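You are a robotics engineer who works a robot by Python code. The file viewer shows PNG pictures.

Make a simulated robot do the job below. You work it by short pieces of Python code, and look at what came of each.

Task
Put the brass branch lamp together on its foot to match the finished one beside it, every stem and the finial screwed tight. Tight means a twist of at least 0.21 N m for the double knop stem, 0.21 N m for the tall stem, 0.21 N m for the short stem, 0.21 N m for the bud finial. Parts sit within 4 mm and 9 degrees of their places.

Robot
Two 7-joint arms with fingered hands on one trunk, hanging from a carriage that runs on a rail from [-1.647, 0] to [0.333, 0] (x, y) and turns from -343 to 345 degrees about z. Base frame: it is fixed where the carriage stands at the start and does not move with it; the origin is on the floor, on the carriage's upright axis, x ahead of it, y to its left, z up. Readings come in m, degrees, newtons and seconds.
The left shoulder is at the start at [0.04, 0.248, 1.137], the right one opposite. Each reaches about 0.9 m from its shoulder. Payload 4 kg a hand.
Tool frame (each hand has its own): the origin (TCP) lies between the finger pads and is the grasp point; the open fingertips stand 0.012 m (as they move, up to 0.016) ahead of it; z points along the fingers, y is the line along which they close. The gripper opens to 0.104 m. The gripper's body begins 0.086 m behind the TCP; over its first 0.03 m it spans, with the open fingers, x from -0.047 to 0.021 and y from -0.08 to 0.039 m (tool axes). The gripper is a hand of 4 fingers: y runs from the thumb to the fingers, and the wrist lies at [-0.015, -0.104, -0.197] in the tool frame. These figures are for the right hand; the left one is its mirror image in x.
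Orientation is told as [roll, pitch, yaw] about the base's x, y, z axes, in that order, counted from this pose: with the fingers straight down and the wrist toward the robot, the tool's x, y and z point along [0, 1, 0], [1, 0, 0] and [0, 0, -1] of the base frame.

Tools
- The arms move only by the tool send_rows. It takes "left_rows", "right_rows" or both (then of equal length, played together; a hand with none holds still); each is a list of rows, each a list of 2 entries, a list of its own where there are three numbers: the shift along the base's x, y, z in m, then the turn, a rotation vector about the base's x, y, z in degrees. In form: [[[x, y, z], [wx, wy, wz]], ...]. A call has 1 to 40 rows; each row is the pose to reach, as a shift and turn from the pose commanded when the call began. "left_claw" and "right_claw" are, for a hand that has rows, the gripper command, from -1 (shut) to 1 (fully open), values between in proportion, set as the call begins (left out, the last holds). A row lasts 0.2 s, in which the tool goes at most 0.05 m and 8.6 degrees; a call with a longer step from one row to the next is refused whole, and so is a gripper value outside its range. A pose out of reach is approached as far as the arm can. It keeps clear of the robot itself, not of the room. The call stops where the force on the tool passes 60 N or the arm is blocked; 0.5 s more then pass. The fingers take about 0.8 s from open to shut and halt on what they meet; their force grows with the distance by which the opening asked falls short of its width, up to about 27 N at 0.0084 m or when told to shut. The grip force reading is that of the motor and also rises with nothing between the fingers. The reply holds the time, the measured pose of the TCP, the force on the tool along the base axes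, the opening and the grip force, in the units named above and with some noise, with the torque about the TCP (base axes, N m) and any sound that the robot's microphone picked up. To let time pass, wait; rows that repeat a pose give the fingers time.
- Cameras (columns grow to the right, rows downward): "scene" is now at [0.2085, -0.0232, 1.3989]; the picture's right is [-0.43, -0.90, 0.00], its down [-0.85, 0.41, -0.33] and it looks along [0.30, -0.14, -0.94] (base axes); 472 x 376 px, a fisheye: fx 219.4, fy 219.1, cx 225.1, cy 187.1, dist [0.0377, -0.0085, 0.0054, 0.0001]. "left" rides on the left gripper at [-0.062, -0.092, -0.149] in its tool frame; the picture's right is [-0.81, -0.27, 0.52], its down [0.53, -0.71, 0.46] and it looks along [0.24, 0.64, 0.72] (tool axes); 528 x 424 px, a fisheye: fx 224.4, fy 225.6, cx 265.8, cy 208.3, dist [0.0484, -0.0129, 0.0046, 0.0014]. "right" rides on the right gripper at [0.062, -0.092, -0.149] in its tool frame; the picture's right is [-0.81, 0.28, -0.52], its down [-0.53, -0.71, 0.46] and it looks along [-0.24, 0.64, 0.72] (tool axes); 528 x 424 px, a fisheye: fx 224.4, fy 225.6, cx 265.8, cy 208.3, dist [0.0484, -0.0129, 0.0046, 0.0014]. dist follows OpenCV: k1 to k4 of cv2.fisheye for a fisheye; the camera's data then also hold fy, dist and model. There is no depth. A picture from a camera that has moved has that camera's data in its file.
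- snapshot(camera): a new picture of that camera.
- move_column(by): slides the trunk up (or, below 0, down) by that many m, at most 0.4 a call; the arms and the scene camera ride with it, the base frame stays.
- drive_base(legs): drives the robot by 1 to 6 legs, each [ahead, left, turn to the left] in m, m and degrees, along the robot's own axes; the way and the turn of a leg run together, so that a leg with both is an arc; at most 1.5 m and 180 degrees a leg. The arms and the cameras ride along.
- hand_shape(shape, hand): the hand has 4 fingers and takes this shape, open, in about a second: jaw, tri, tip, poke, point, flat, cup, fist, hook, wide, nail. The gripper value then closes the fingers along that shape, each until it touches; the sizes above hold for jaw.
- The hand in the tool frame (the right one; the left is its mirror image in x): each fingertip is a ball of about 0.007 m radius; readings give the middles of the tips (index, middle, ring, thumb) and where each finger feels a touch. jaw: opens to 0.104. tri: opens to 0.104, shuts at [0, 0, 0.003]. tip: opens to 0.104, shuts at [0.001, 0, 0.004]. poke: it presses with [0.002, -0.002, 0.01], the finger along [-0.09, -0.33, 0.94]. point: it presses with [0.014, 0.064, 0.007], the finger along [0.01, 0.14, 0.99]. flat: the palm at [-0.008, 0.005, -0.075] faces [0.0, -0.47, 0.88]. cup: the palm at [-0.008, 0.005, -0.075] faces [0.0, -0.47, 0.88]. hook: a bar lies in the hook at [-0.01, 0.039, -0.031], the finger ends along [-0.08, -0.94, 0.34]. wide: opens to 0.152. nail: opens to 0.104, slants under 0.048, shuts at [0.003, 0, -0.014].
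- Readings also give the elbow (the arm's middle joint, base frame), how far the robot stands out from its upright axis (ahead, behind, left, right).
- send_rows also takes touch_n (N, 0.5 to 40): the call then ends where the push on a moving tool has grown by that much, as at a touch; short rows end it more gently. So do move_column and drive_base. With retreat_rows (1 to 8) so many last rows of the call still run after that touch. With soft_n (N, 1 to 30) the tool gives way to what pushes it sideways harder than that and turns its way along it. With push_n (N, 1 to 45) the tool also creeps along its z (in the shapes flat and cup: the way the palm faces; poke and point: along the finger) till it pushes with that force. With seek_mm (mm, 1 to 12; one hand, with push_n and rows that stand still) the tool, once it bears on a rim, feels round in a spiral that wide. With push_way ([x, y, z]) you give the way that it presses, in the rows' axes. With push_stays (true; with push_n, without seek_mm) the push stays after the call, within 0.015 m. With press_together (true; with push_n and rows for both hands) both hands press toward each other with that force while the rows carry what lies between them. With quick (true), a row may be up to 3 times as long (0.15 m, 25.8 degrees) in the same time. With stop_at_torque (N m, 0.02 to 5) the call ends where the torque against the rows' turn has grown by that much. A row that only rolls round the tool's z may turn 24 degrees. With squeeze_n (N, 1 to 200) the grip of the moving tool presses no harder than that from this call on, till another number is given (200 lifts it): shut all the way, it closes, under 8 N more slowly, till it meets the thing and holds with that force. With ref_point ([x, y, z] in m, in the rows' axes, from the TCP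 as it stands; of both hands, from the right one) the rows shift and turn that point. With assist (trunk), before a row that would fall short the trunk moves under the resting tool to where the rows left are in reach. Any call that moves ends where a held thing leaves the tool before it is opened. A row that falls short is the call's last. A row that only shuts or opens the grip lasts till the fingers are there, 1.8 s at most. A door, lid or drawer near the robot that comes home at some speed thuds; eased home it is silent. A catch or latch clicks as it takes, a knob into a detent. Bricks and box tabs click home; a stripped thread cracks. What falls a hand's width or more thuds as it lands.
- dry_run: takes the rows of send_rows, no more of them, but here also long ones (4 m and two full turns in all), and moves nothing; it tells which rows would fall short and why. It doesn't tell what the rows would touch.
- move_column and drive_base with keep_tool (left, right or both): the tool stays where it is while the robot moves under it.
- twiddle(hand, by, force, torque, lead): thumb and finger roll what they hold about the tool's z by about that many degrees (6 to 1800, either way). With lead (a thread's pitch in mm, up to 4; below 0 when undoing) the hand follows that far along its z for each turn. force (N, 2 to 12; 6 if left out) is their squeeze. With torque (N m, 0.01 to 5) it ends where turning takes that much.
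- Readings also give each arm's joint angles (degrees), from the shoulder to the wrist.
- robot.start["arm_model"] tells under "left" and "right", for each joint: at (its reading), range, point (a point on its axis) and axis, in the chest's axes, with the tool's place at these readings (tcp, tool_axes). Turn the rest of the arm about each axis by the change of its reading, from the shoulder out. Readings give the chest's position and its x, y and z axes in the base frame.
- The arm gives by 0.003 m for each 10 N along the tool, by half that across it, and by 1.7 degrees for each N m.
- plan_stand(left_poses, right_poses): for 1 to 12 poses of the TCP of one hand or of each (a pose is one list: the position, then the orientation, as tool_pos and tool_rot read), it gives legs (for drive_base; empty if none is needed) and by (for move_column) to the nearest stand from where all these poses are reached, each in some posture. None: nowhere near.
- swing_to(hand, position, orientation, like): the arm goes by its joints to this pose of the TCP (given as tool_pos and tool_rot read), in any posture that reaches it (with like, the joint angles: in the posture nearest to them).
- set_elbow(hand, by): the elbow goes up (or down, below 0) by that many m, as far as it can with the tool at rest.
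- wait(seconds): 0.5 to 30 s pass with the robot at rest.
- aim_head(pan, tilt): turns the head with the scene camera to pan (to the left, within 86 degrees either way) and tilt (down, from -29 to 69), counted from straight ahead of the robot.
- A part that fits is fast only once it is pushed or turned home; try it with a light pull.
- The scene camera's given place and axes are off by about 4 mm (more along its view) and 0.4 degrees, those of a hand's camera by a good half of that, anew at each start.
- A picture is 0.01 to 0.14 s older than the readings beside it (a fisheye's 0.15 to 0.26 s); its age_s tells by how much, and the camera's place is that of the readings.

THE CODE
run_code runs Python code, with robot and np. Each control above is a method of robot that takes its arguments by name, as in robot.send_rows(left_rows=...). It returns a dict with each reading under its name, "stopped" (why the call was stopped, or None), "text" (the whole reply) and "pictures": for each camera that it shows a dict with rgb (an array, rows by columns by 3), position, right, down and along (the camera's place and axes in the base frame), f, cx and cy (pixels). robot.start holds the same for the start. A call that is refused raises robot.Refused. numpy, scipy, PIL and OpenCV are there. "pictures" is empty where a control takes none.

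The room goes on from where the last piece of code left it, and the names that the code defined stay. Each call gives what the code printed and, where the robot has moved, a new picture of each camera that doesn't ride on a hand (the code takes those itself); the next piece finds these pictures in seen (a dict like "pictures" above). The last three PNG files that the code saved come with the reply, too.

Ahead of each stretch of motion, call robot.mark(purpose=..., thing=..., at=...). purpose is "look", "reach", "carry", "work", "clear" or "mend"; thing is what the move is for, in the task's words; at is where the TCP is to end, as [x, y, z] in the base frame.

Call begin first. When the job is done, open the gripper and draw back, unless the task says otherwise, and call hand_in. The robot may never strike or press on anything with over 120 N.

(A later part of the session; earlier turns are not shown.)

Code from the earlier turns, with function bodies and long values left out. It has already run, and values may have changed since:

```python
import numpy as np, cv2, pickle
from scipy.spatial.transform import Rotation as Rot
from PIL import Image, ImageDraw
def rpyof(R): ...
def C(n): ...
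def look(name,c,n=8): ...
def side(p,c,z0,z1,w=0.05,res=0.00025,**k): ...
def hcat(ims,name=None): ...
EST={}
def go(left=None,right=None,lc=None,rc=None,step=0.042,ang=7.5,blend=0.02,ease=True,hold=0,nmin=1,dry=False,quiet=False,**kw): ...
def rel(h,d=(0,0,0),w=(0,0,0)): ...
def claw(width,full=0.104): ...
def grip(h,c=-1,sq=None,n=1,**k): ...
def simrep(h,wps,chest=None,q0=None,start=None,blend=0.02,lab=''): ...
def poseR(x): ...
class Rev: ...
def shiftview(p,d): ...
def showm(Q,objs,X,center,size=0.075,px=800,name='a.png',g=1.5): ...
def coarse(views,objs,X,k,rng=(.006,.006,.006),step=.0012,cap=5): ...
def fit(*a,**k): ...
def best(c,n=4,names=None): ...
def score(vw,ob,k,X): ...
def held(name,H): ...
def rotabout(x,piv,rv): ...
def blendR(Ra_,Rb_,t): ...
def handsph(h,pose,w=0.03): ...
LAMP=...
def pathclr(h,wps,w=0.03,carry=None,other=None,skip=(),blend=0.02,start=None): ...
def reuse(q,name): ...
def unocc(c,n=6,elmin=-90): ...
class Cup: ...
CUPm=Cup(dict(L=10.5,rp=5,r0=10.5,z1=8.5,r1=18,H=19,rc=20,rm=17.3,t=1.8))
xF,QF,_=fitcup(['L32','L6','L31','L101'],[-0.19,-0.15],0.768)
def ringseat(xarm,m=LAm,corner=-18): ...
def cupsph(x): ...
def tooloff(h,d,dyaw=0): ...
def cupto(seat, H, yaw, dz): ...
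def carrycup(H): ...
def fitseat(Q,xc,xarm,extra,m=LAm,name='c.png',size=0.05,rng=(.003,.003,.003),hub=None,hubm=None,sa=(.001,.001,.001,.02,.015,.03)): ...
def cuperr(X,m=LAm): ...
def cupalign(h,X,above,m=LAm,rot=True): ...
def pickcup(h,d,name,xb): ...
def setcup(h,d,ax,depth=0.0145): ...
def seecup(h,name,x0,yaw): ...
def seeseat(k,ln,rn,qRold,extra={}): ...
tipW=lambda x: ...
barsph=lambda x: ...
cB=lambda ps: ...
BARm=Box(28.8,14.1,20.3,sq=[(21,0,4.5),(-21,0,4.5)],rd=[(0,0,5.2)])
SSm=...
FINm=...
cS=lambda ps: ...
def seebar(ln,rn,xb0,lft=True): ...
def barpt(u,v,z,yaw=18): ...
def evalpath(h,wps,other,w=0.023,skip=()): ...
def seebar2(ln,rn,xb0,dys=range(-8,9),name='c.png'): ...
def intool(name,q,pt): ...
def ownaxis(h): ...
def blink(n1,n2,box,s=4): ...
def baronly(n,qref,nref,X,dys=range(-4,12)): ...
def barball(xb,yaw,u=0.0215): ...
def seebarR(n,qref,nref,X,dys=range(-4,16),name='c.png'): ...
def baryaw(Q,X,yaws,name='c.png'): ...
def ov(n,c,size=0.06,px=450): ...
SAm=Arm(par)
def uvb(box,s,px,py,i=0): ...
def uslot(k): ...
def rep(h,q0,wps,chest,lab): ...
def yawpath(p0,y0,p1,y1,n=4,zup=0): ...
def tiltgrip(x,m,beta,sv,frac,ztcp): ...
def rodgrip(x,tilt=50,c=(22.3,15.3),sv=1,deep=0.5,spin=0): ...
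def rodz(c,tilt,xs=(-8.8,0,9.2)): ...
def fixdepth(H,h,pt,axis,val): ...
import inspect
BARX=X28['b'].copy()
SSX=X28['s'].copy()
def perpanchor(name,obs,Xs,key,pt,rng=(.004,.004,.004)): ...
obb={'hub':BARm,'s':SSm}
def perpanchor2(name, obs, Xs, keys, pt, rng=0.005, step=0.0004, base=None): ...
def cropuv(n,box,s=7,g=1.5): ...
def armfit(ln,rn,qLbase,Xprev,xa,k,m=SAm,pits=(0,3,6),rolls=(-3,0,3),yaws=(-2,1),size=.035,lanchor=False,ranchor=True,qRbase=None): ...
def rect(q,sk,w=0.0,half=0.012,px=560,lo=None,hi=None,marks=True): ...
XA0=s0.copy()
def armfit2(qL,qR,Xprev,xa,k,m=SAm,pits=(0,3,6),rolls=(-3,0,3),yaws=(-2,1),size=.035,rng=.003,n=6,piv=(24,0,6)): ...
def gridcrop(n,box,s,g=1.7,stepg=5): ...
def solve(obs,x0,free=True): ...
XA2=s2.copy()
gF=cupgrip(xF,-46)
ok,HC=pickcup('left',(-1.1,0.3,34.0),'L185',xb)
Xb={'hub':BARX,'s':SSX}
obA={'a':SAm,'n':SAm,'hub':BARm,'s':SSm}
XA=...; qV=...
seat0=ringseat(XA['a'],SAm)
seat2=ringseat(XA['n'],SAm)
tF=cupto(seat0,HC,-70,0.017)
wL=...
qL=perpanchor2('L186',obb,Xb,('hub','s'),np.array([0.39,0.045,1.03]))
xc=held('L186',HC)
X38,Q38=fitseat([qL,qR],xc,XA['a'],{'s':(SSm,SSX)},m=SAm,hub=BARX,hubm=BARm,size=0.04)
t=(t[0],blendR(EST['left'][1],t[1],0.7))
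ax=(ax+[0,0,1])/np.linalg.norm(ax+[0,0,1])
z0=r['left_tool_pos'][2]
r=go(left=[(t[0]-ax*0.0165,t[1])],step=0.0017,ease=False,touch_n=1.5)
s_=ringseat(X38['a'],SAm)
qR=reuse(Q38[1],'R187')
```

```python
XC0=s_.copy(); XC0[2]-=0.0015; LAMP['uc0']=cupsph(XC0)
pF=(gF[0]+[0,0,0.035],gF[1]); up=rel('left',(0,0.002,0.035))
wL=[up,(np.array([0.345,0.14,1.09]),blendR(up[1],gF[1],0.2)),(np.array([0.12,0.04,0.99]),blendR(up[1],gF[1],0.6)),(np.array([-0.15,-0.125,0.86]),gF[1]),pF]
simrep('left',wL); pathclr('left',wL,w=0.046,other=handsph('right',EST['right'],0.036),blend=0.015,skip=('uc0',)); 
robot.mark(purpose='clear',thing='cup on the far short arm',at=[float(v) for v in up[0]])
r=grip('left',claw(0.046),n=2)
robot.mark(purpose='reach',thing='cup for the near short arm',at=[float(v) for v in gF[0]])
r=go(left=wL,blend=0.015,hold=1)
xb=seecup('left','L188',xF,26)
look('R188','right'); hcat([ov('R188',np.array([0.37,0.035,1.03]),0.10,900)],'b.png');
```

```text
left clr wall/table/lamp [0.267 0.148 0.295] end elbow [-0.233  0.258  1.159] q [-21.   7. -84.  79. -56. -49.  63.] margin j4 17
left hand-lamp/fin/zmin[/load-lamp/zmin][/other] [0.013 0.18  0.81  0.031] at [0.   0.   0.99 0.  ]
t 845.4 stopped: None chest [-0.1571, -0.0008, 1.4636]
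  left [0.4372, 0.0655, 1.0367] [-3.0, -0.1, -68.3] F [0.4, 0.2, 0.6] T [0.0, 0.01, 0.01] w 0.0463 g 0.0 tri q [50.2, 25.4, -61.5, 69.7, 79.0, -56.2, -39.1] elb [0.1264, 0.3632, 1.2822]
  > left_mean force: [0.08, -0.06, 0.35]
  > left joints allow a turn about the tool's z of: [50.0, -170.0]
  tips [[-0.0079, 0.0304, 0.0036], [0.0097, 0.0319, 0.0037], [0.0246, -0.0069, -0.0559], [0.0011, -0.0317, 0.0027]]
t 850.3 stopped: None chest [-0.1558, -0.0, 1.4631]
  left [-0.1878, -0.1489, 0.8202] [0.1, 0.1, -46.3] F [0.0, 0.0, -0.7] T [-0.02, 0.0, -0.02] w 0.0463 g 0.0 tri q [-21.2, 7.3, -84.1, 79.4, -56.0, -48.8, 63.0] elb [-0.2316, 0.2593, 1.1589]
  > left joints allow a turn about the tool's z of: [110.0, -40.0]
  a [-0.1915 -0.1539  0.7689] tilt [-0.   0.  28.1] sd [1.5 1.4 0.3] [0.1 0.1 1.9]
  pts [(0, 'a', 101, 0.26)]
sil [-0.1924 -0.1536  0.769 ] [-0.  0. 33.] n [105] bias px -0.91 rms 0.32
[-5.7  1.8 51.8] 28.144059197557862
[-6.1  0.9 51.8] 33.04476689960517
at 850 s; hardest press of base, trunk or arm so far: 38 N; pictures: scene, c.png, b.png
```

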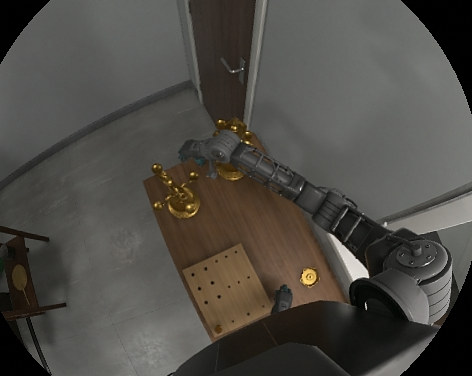

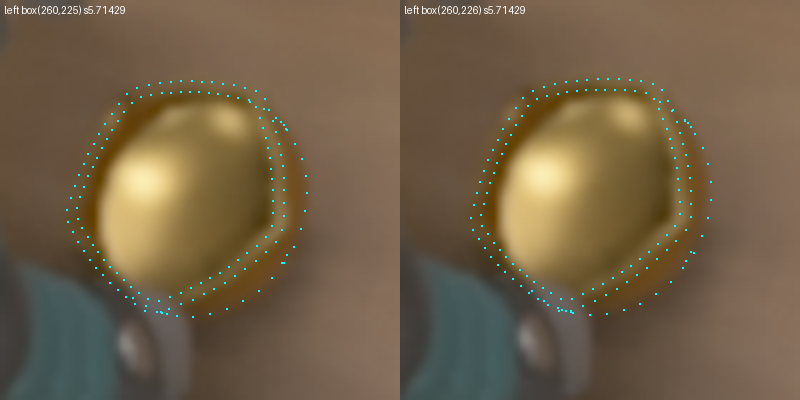

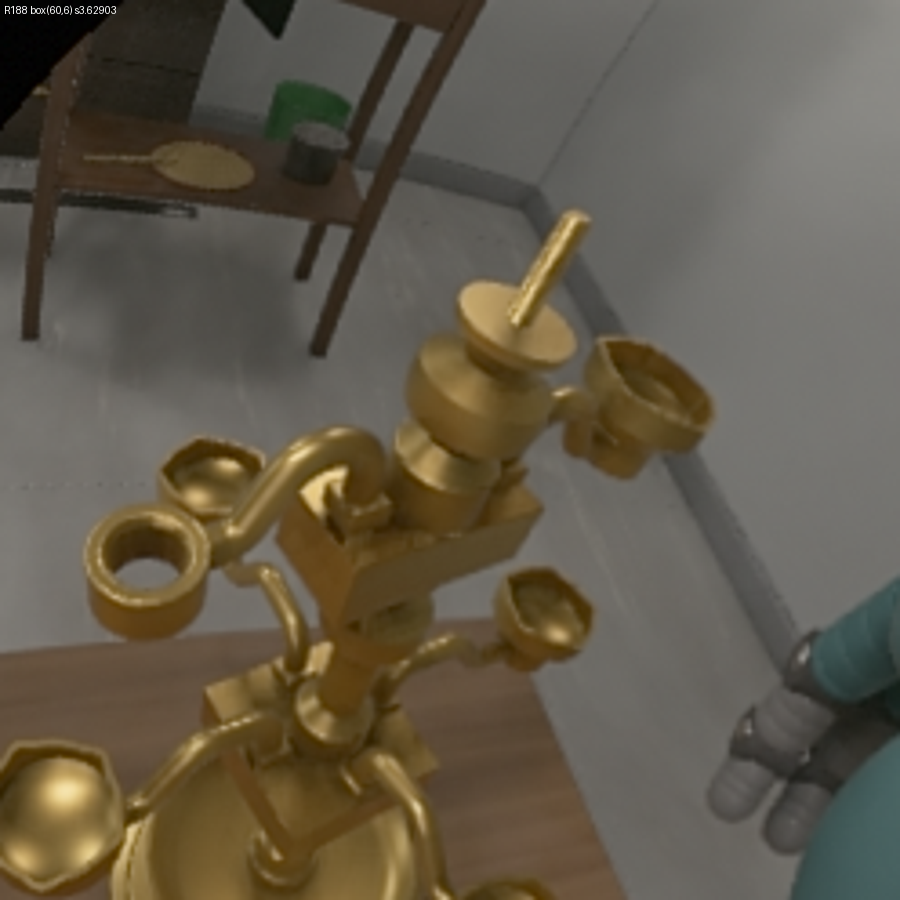

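```python
ok,HC=pickcup('left',(-5.6,0.6,35.0),'L189',xb); print(ok,HC)
xh=held('L189',HC); showm([C('L189')],{'a':CUPm},{'a':xh},xh[:3]+[0,0,.008],size=0.035,px=600,name='b.png')
# near arm, from several starts
qV2=perpanchor2('R188',obb,Xb,('hub','s'),np.array([0.373,0.039,1.03]),base=reuse(qV,'R188'),rng=.002)
o=[]
for y_ in(-2,0,2,4):
    for p_ in(0,2,4):
        Xt=dict(XA); Xt['n']=rotabout(XA2,(0,0,0),[0,p_,y_]); Xf,Qf=fit([qV2],obA,Xt,{'a':[1e-5]*3,'n':[.0004,.0004,.0003,.015,.015,.02],'hub':[.0002,.0002,.0002,.002,.002,.003],'s':[1e-5]*3},ws=(2.5,1.5,1.2),vs=(.0005,.05),use={(0,'n'),(0,'hub')},verbose=False); o.append((score(Qf,obA,'n',Xf),Xf,Qf))
o.sort(key=lambda t:-t[0]); XN,(qV2,)=o[0][1:]; print([round(t[0]) for t in o],np.round(XN['n'][:3],4),np.round(Rot.from_matrix(poseR(XA2).T@poseR(XN['n'])).as_rotvec(degrees=True),1))
seat2=ringseat(XN['n'],SAm); print(np.round(seat2,4)); showm([qV2],obA,XN,np.array([0.335,0.025,1.025]),size=0.045,px=900,name='c.png');
```

```text
t 853.1 stopped: None chest [-0.1559, 0.0001, 1.4631]
  left [-0.1919, -0.154, 0.7849] [-0.1, 0.2, -46.2] F [-0.5, 0.5, 0.1] T [0.01, -0.01, -0.01] w 0.032 g 7.7 tri q [-20.1, 3.5, -83.8, 69.4, -59.8, -45.0, 69.6] elb [-0.2226, 0.2374, 1.1574]
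  > left_mean force: [-0.05, 0.1, 0.07]
  > left_touch: [[-0.0061, 0.0156, 0.0028], [0.0074, 0.0207, 0.0035], -, [0.0011, -0.0177, 0.0027]]
  > left joints allow a turn about the tool's z of: [90.0, -30.0]
  tips [[-0.0091, 0.0211, 0.0027], [0.0086, 0.0245, 0.0046], [0.0252, -0.0076, -0.0599], [-0.0003, -0.023, 0.0031]]
[4.  0.8] 24.2
sil [-0.1902 -0.1519  0.769 ] [-0.   0.  28.8] n [32] bias px -0.19 rms 0.27
[ 3.9  0.5 15.9]
True (array([0.0039, 0.0008, 0.0173]), array([[ 0.9657,  0.2598, -0.0018],
       [ 0.2598, -0.9657, -0.0054],
       [-0.0031,  0.0047, -1.    ]]))
R188 shift [ 0.8 -2.3  0.4] score 578
[630, 608, 568, 563, 559, 502, 481, 466, 464, 452, 445, 407] [0.3527 0.0323 1.012 ] [-0.1  2.2  1.8]
[ 0.3075  0.0141  1.0224  0.0148 -0.0352 -3.0735]
at 853 s; hardest press of base, trunk or arm so far: 38 N; pictures: scene, b.png, c.png
```

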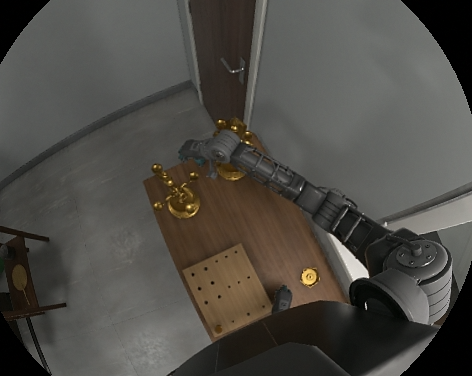

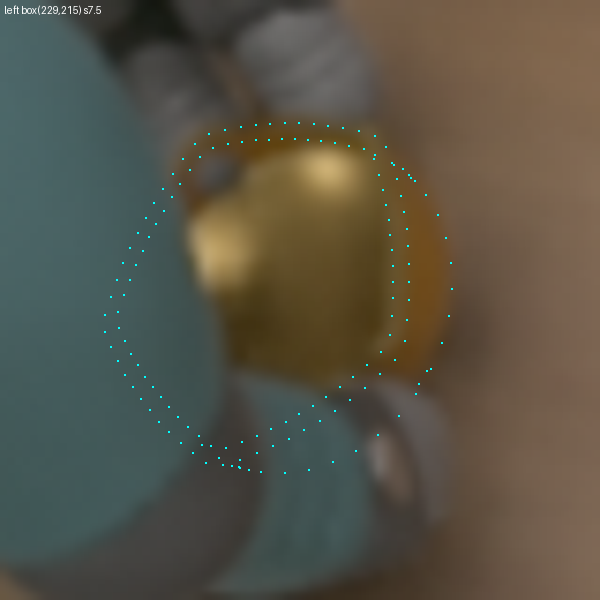

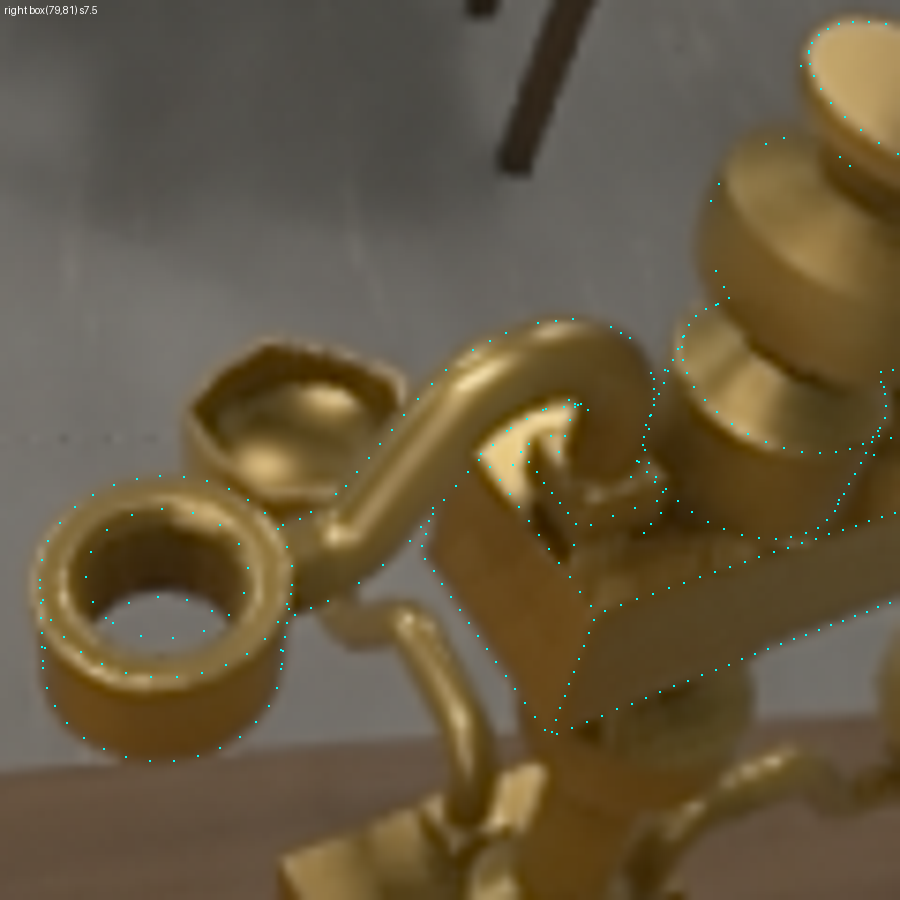

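```python
tN=cupto(seat2,HC,-34,0.017); tN=(tN[0]+[-0.002,0,0],tN[1]); print(np.round(tN[0],4),np.round(rpyof(tN[1]),1))
wL=[rel('left',(0,0,0.04)),(np.array([0.08,-0.05,0.98]),blendR(EST['left'][1],tN[1],0.5)),(tN[0]+[-0.05,-0.005,0.018],tN[1]),tN]
simrep('left',wL); pathclr('left',wL,w=0.032,carry=carrycup(HC),other=handsph('right',EST['right'],0.036),blend=0.02,skip=('ua2',))
robot.mark(purpose='carry',thing='cup onto the near short arm',at=[float(v) for v in tN[0]-[0,0,0.017]])
r=go(left=wL,lc=-1,squeeze_n=9,hold=2,step=0.038)
look('L190','left'); look('R190','right')
qL=perpanchor2('L190',obb,Xb,('hub','s'),np.array([0.35,0.03,1.03])); qR=perpanchor2('R190',obb,Xb,('hub','s'),np.array([0.373,0.039,1.03]),base=reuse(qV2,'R190'),rng=.002)
xc=held('L190',HC); xc[:3]+=qL['position']-C('L190')['position']
X39,Q39=fitseat([qL,qR],xc,XN['n'],{'s':(SSm,SSX)},m=SAm,hub=BARX,hubm=BARm,size=0.04)
```

```text
[0.3015 0.0108 1.0565] [  1.8  -0.9 -35.1]
 left clr wall/table/lamp [0.261 0.113 0.281] end elbow [0.002 0.348 1.176] q [ 19.  22. -47. 112.  16. -71.  18.] margin j4 20
left hand-lamp/fin/zmin[/load-lamp/zmin][/other] [0.035 0.175 0.774 0.038 0.758 0.031] at [1.   1.   0.   1.   0.   0.91]
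t 857.3 stopped: None chest [-0.157, -0.0003, 1.4657]
  left [0.3012, 0.011, 1.0567] [1.6, -0.7, -35.0] F [0.0, 0.2, -0.7] T [0.01, -0.04, -0.01] w 0.0317 g 9.1 tri q [18.5, 21.8, -46.9, 111.8, 16.4, -71.4, 18.2] elb [-0.0009, 0.3484, 1.1754]
  > left_mean force: [0.27, -0.07, -0.7]
  > left_touch: [[-0.0054, 0.0164, 0.0024], [0.0071, 0.0188, 0.0045], -, [0.0007, -0.0178, 0.0028]]
  > left joints allow a turn about the tool's z of: [210.0, -80.0]
L190 shift [1.3 5.2 1.8] score 25
R190 shift [ 1.6 -3.1  0.3] score 226
  c [0.3072 0.0191 1.0405] tilt [-0.1 -2.5 37.6] sd [0.5 0.6 0.6] [0.5 0.4 1.1]
  a [0.3531 0.0325 1.0119] tilt [   1.1   -2.2 -158.2] sd [0.6 0.8 0.7] [0.9 0.7 1.1]
  hub [0.3727 0.0395 0.9917] tilt [ 0.   0.  20.3] sd [0.4 0.4 0.5] [0.2 0.2 0.4]
  s [0.373  0.039  1.0117] tilt [ 0.  -0.2  0. ] sd [1. 1. 1.] [0. 0. 0.]
  pts [(0, 'c', 44, 0.33), (0, 'a', 18, 0.37), (1, 'c', 84, 0.33), (1, 'a', 38, 0.24), (1, 'hub', 67, 0.22)]
cup tip off (u,v,w) [-2.  -4.4  8.4] world [-0.1  4.7  8.5] axis [-0.2 -1.2] corner -2.1
at 857 s; hardest press of base, trunk or arm so far: 38 N; pictures: scene, c.png
```

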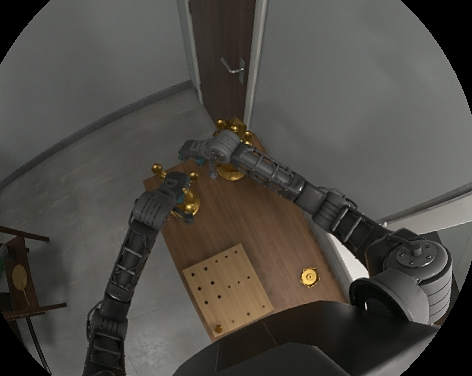

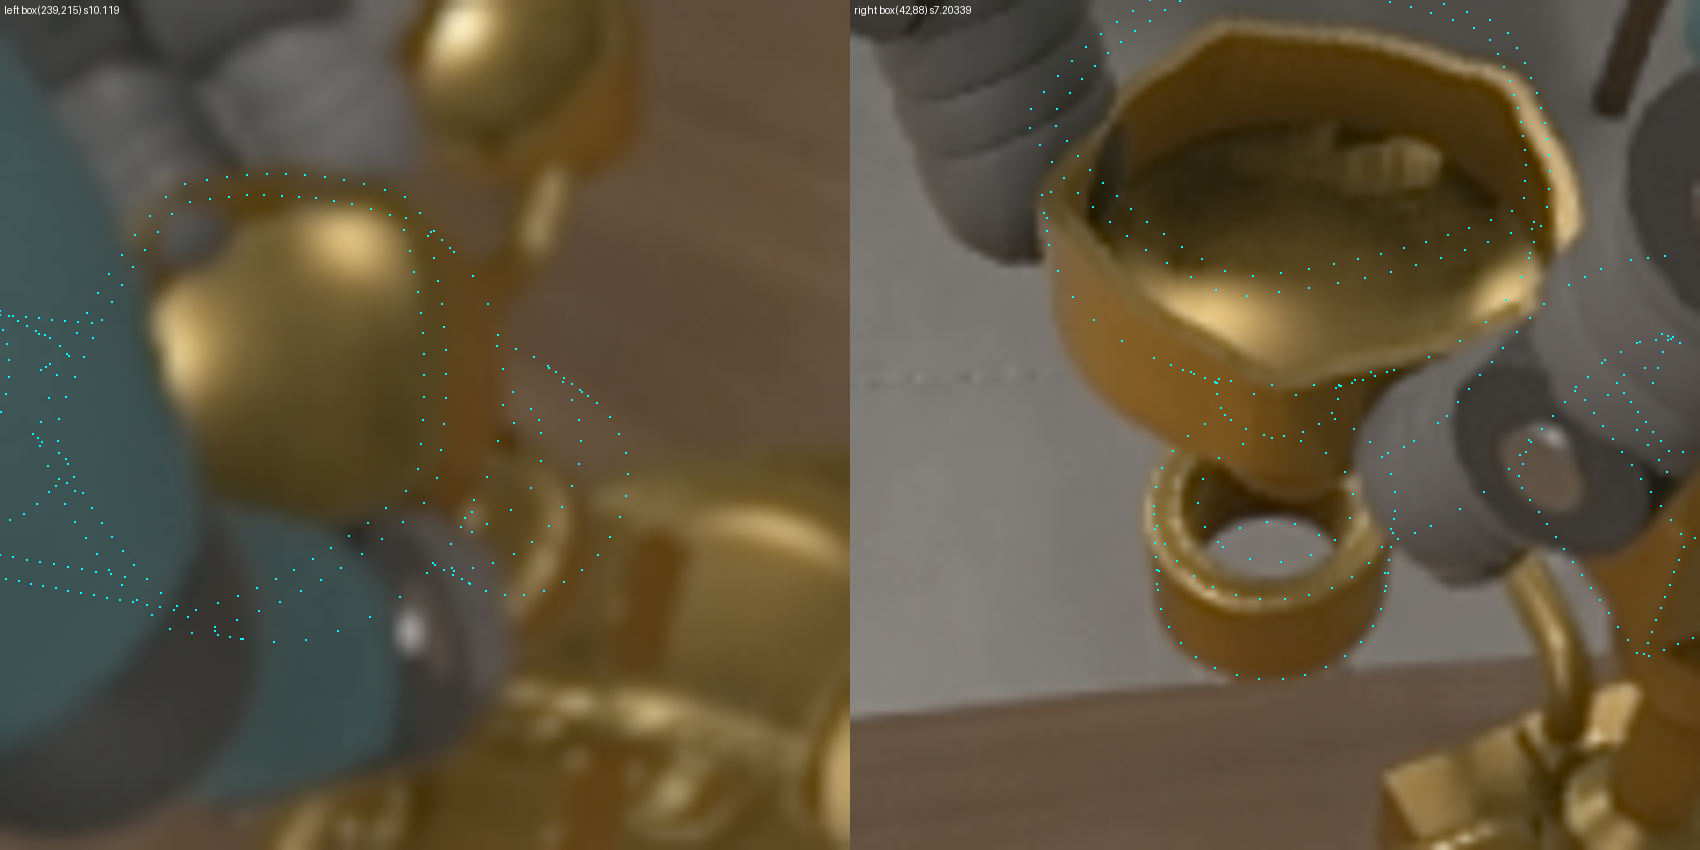

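```python
qL=C('L190'); qR=reuse(qV2,'R190')
xc=held('L190',HC)
oc={'c':CUPm,'a':SAm}; Xc=coarse([qR],oc,{'c':xc,'a':XN['n']},'c',rng=(.006,.006,.004),step=.001); print('cup by right view',np.round((Xc['c'][:3]-xc[:3])*1e3,1))
showm([qL,qR],oc,{'c':xc,'a':XN['n']},seat2[:3]+[0,0,.008],size=0.04,px=850,name='b.png')
showm([qL,qR],oc,Xc,seat2[:3]+[0,0,.008],size=0.04,px=850,name='c.png');
```

```text
cup by right view [ 3. -2. -1.]
at 857 s; hardest press of base, trunk or arm so far: 38 N; pictures: b.png, c.png
```

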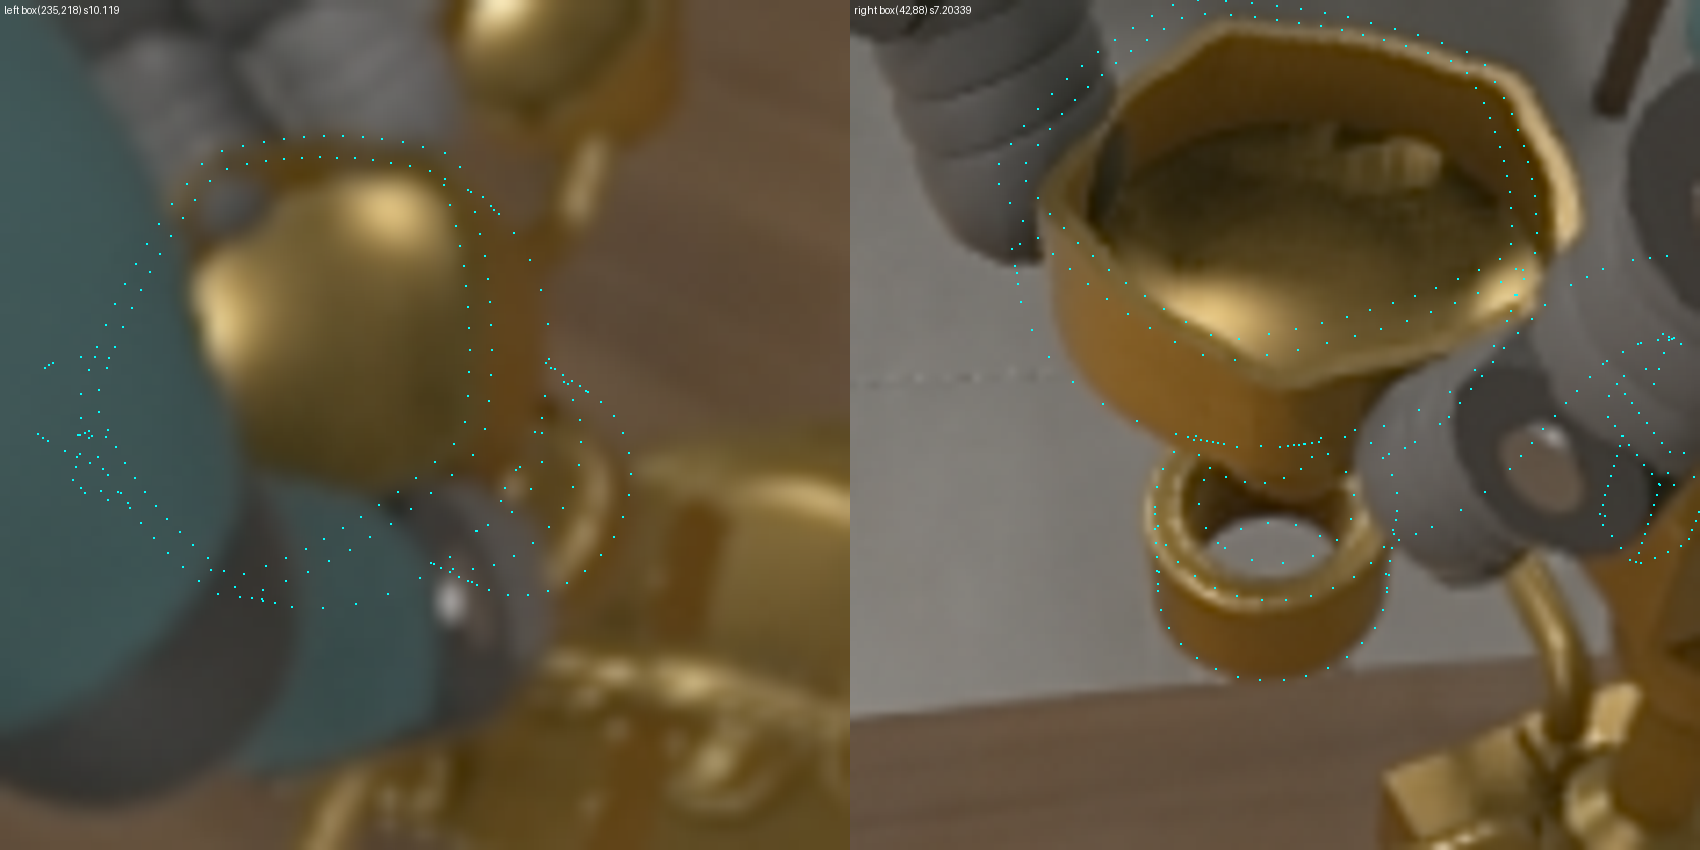

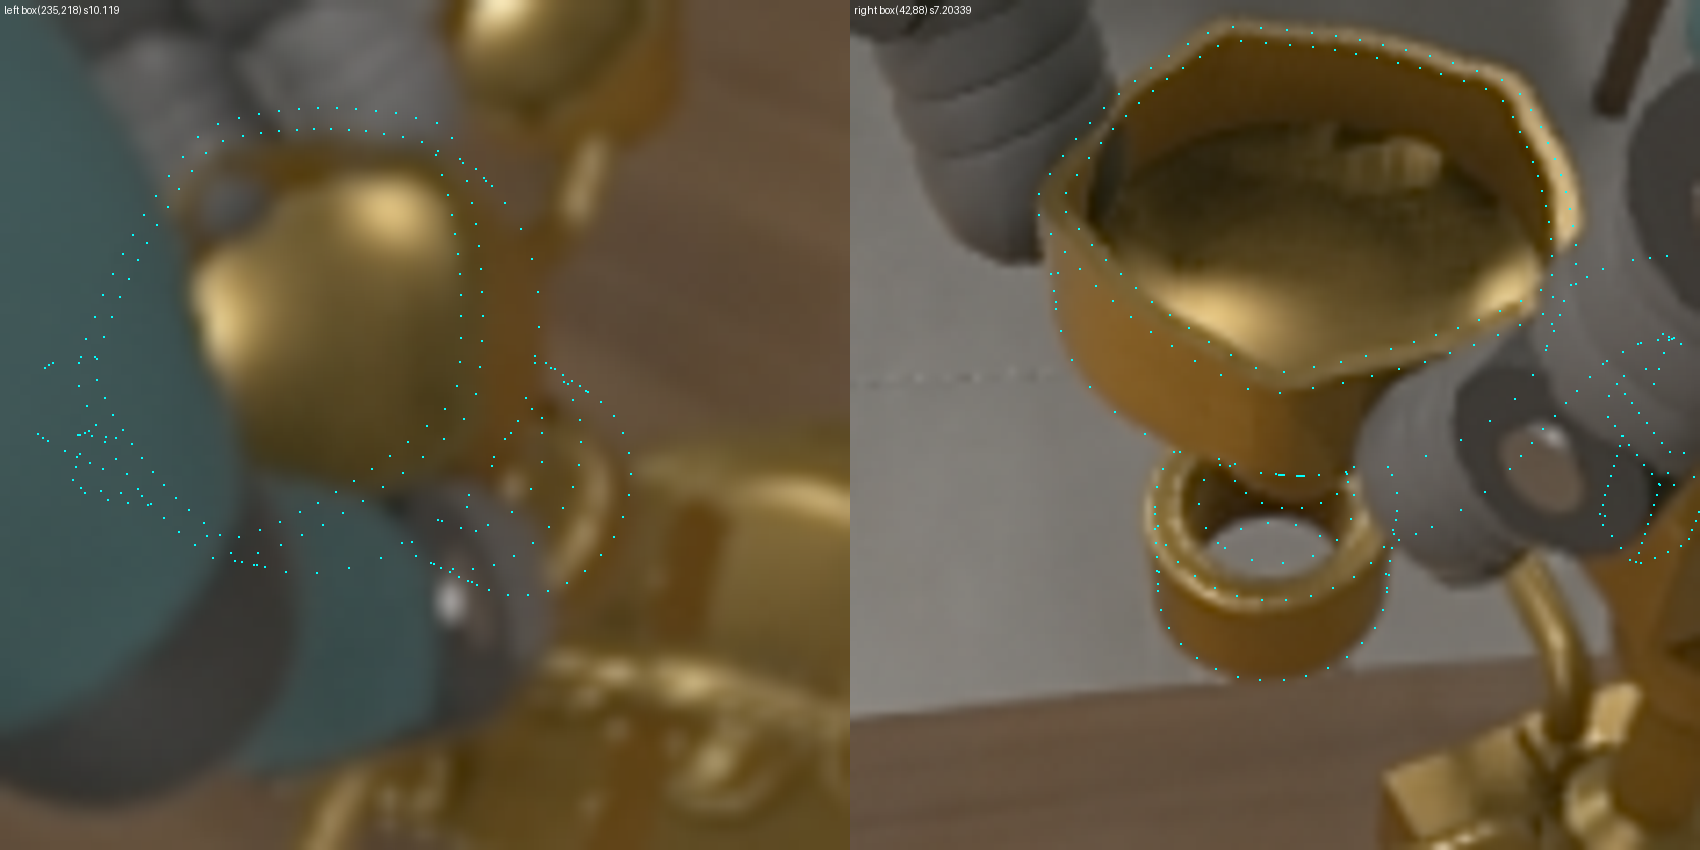

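```python
qL2=shiftview(qL,np.r_[Xc['c'][:3]-xc[:3],0,0,0])
X39,Q39=fit([qL2,qR],oc,Xc,{'c':[.002,.002,.002,.03,.03,.05],'a':[.0003,.0003,.0003,.005,.005,.01]},ws=(3,2,1.5,1.2),vs=(.002,.12),skiphand=True)
cuperr(X39,SAm); print([np.round((q['position']-p['position'])*1e3,1) for q,p in zip(Q39,(qL,qR))])
showm(Q39,oc,X39,seat2[:3]+[0,0,.008],size=0.04,px=850,name='c.png');
```

```text
c [0.3079 0.0116 1.04  ] tilt [ 0.9 -1.2 39.9] sd [0.4 0.5 0.5] [0.4 0.4 0.9]
  a [0.3527 0.0323 1.012 ] tilt [   0.8   -1.9 -158.1] sd [0.3 0.3 0.3] [0.3 0.3 0.3]
  pts [(0, 'c', 47, 0.36), (0, 'a', 28, 0.18), (1, 'c', 106, 0.34), (1, 'a', 56, 0.3)]
cup tip off (u,v,w) [0.1 2.4 7.6] world [ 0.5 -2.3  7.6] axis [-0.7  0.4] corner -0.0
[array([ 2.5, -2.3, -0.5]), array([ 0. ,  0.2, -0.5])]
at 857 s; hardest press of base, trunk or arm so far: 38 N; pictures: c.png
```

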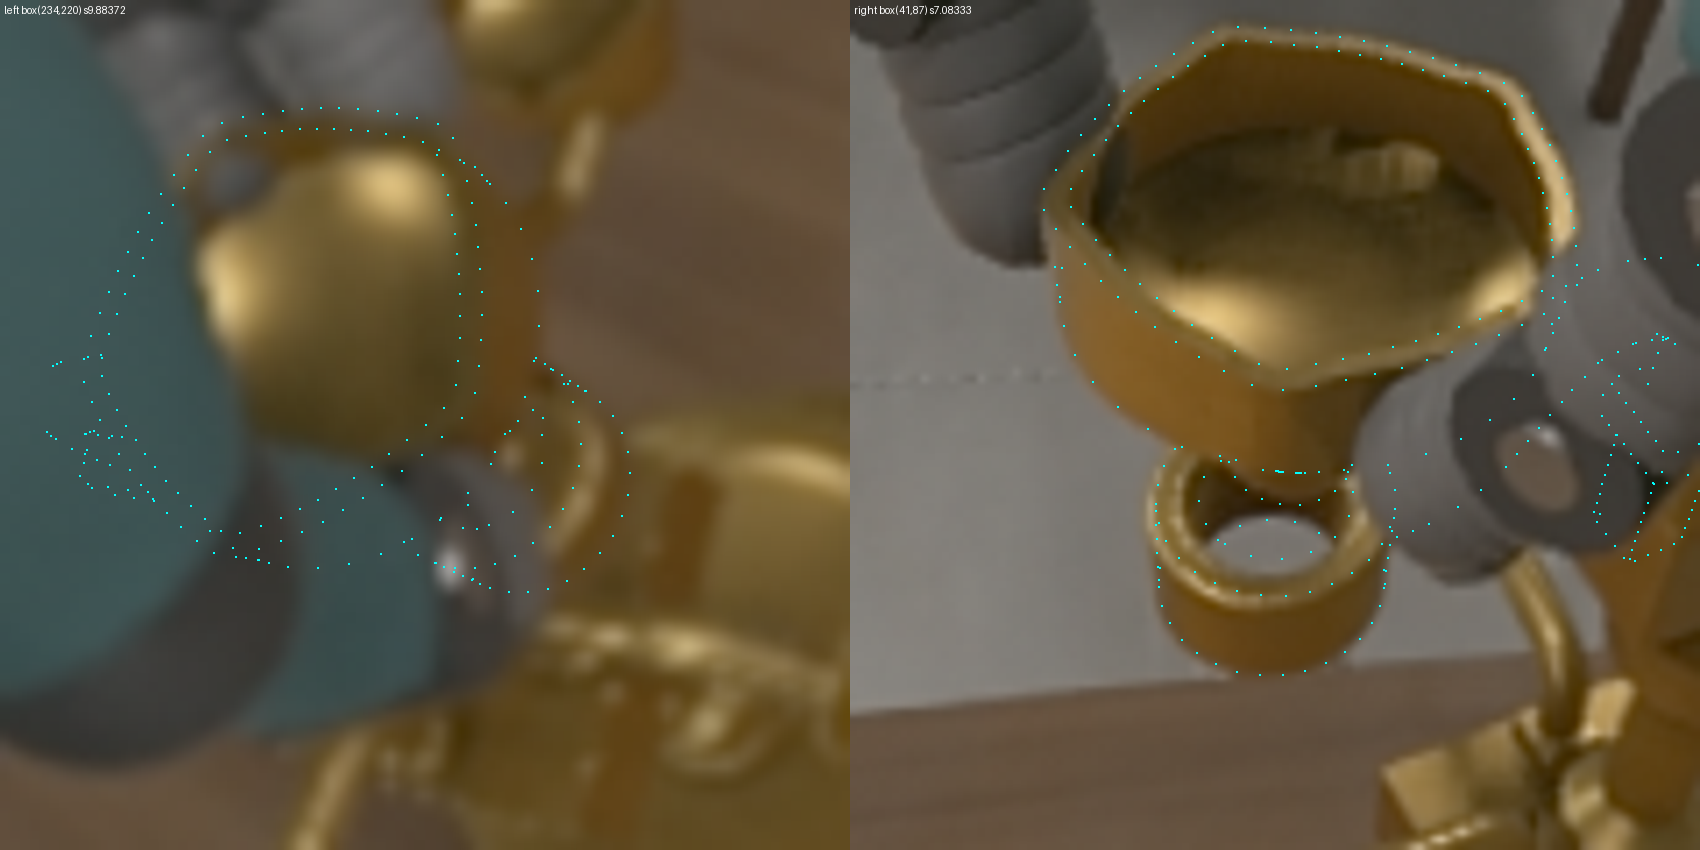

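```python
t=rel('left',(-0.0004,0.0019,-0.0046)); ax=poseR(ringseat(X39['a'],SAm))[:,2]; ax=(ax+[0,0,1])/np.linalg.norm(ax+[0,0,1])
z0=r['left_tool_pos'][2]
go(left=[t],step=0.004,hold=0,quiet=True)
r=go(left=[(t[0]-ax*0.0175,t[1])],step=0.0017,ease=False,touch_n=1.5); print('sank from the look',z0-r['left_tool_pos'][2])
look('R191','right'); s_=ringseat(X39['a'],SAm)
qR=reuse(Q39[1],'R191'); showm([qR],{'c':CUPm,'a':SAm},{'c':s_,'a':X39['a']},s_[:3]+[0,0,.005],size=0.04,px=800,name='c.png');
```

```text
t 860.9 stopped: stopped in row 11 (left hand): the force on the tool changed by as much as was asked; the commanded pose now lies on the row's line, as far along as the tool got chest [-0.1569, -0.0004, 1.4657]
  left [0.3, 0.013, 1.0375] [1.6, -0.7, -35.0] F [0.9, 0.1, 0.8] T [-0.01, -0.01, -0.02] w 0.0306 g 8.7 tri q [17.2, 22.1, -47.3, 109.9, 15.5, -68.3, 18.0] elb [-0.0061, 0.3478, 1.1755]
  > left_touch: [[-0.0059, 0.0148, 0.0026], [0.0072, 0.019, 0.0025], -, [0.0008, -0.0184, 0.0029]]
  > left joints allow a turn about the tool's z of: [200.0, -80.0]
  > stopped in row 11 (left hand): the force on the tool changed by as much as was asked; the commanded pose now lies on the row's line, as far along as the tool got
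sank from the look 0.019199999999999884
at 861 s; hardest press of base, trunk or arm so far: 38 N; pictures: scene, c.png
```

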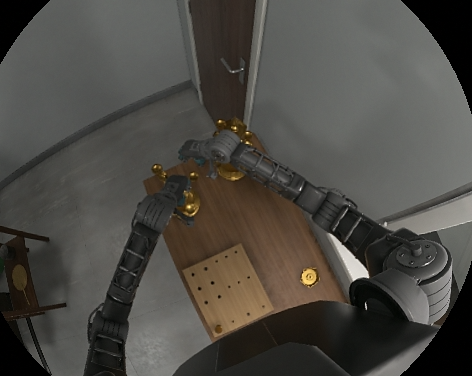

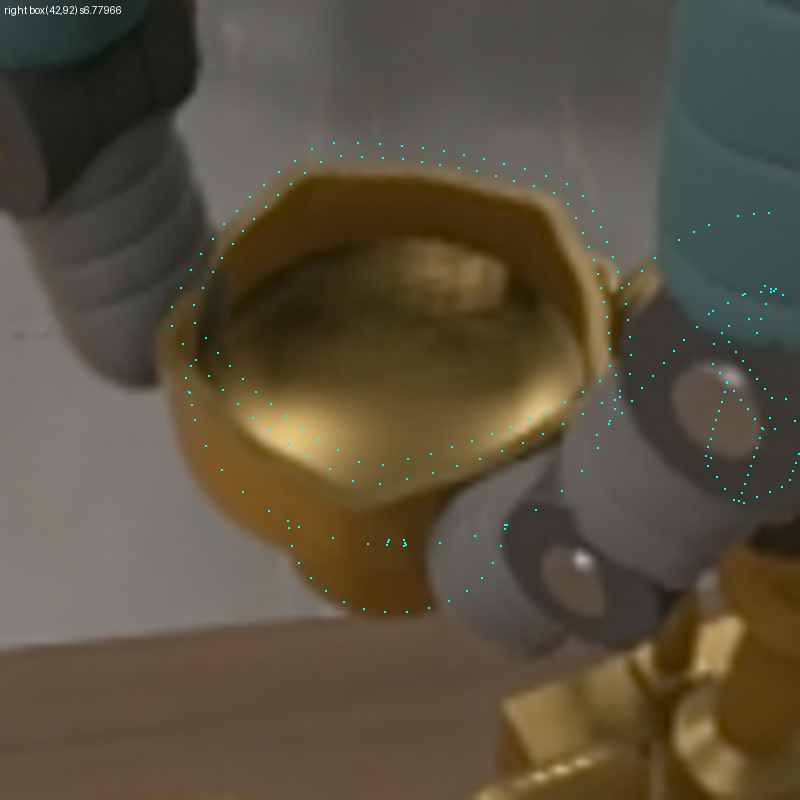

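```python
XC2=s_.copy(); XC2[2]-=0.0015; LAMP['uc2']=cupsph(XC2)
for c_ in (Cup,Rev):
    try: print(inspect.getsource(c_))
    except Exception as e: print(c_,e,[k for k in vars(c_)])
print(vars(FINm)); print(vars(CUPm))
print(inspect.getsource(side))
bw=np.array([-0.1836,-0.3114,0.77]); print([(float(t[0]),t[1],t[5],t[6]) for t in unocc(bw,12,elmin=0)])
fw=np.array([-0.192,0.134,0.82]); print([(float(t[0]),t[1],t[5],t[6]) for t in unocc(fw,12,elmin=0)])
```

```text
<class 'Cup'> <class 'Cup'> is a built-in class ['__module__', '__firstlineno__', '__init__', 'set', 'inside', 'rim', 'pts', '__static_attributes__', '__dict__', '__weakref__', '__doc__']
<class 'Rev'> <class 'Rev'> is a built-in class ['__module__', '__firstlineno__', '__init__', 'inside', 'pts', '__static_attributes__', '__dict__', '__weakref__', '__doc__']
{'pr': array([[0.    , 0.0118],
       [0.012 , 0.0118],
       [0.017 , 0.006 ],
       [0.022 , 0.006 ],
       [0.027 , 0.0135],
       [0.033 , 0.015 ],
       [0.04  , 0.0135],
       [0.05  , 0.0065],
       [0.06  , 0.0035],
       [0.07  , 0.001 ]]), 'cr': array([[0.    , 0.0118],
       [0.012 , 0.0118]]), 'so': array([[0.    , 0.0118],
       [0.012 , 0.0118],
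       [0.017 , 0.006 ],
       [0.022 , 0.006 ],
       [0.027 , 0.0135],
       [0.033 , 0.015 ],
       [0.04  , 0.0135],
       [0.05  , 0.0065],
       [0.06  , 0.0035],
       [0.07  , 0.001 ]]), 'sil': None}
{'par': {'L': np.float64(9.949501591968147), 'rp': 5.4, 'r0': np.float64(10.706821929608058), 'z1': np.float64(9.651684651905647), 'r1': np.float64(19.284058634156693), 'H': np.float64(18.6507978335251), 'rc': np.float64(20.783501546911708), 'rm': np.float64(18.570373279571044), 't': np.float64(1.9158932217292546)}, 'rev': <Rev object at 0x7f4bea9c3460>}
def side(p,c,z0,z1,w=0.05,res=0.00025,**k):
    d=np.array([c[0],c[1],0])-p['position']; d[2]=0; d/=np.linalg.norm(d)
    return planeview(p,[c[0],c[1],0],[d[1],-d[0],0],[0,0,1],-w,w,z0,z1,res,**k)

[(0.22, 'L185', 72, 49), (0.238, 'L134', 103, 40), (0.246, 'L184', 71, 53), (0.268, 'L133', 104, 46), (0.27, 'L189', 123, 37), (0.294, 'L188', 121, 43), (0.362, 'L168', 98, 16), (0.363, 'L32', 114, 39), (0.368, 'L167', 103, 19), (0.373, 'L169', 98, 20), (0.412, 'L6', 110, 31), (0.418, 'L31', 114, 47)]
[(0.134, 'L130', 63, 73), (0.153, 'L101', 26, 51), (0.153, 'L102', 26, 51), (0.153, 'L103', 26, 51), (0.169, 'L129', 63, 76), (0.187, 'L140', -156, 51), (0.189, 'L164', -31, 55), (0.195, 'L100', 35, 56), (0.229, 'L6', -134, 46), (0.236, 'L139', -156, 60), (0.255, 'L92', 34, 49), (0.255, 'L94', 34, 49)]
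at 861 s; hardest press of base, trunk or arm so far: 38 N; pictures: none, as the robot has not moved
```

```python
ims=[ov(n,bw,0.06,600) for n in('L185','L184','L189')]+[side(C(n),bw,0.745,0.80,0.06,0.0002,lab=n) for n in('L168','L167','L169')]
im=Image.new('RGB',(1800,900))
for i,a_ in enumerate(ims): im.paste(a_,(600*(i%3),600*(i//3)))
im.save('b.png')
lv=[t for t in best(fw,400) if t[6]<35 and t[0]<0.36]; print([(float(t[0]),t[1],t[6]) for t in lv[:14]])
ims=[ov(n,fw,0.055,450) for n in('L101','L140','L164','L130')]+[side(C(t[1]),fw,0.775,0.865,0.045,0.0002,lab=t[1]) for t in lv[:4]]
im=Image.new('RGB',(1800,900))
for i,a_ in enumerate(ims): im.paste(a_,(450*(i%4),450*(i//4)))
im.save('c.png')
```

```text
[]
at 861 s; hardest press of base, trunk or arm so far: 38 N; pictures: b.png, c.png
```

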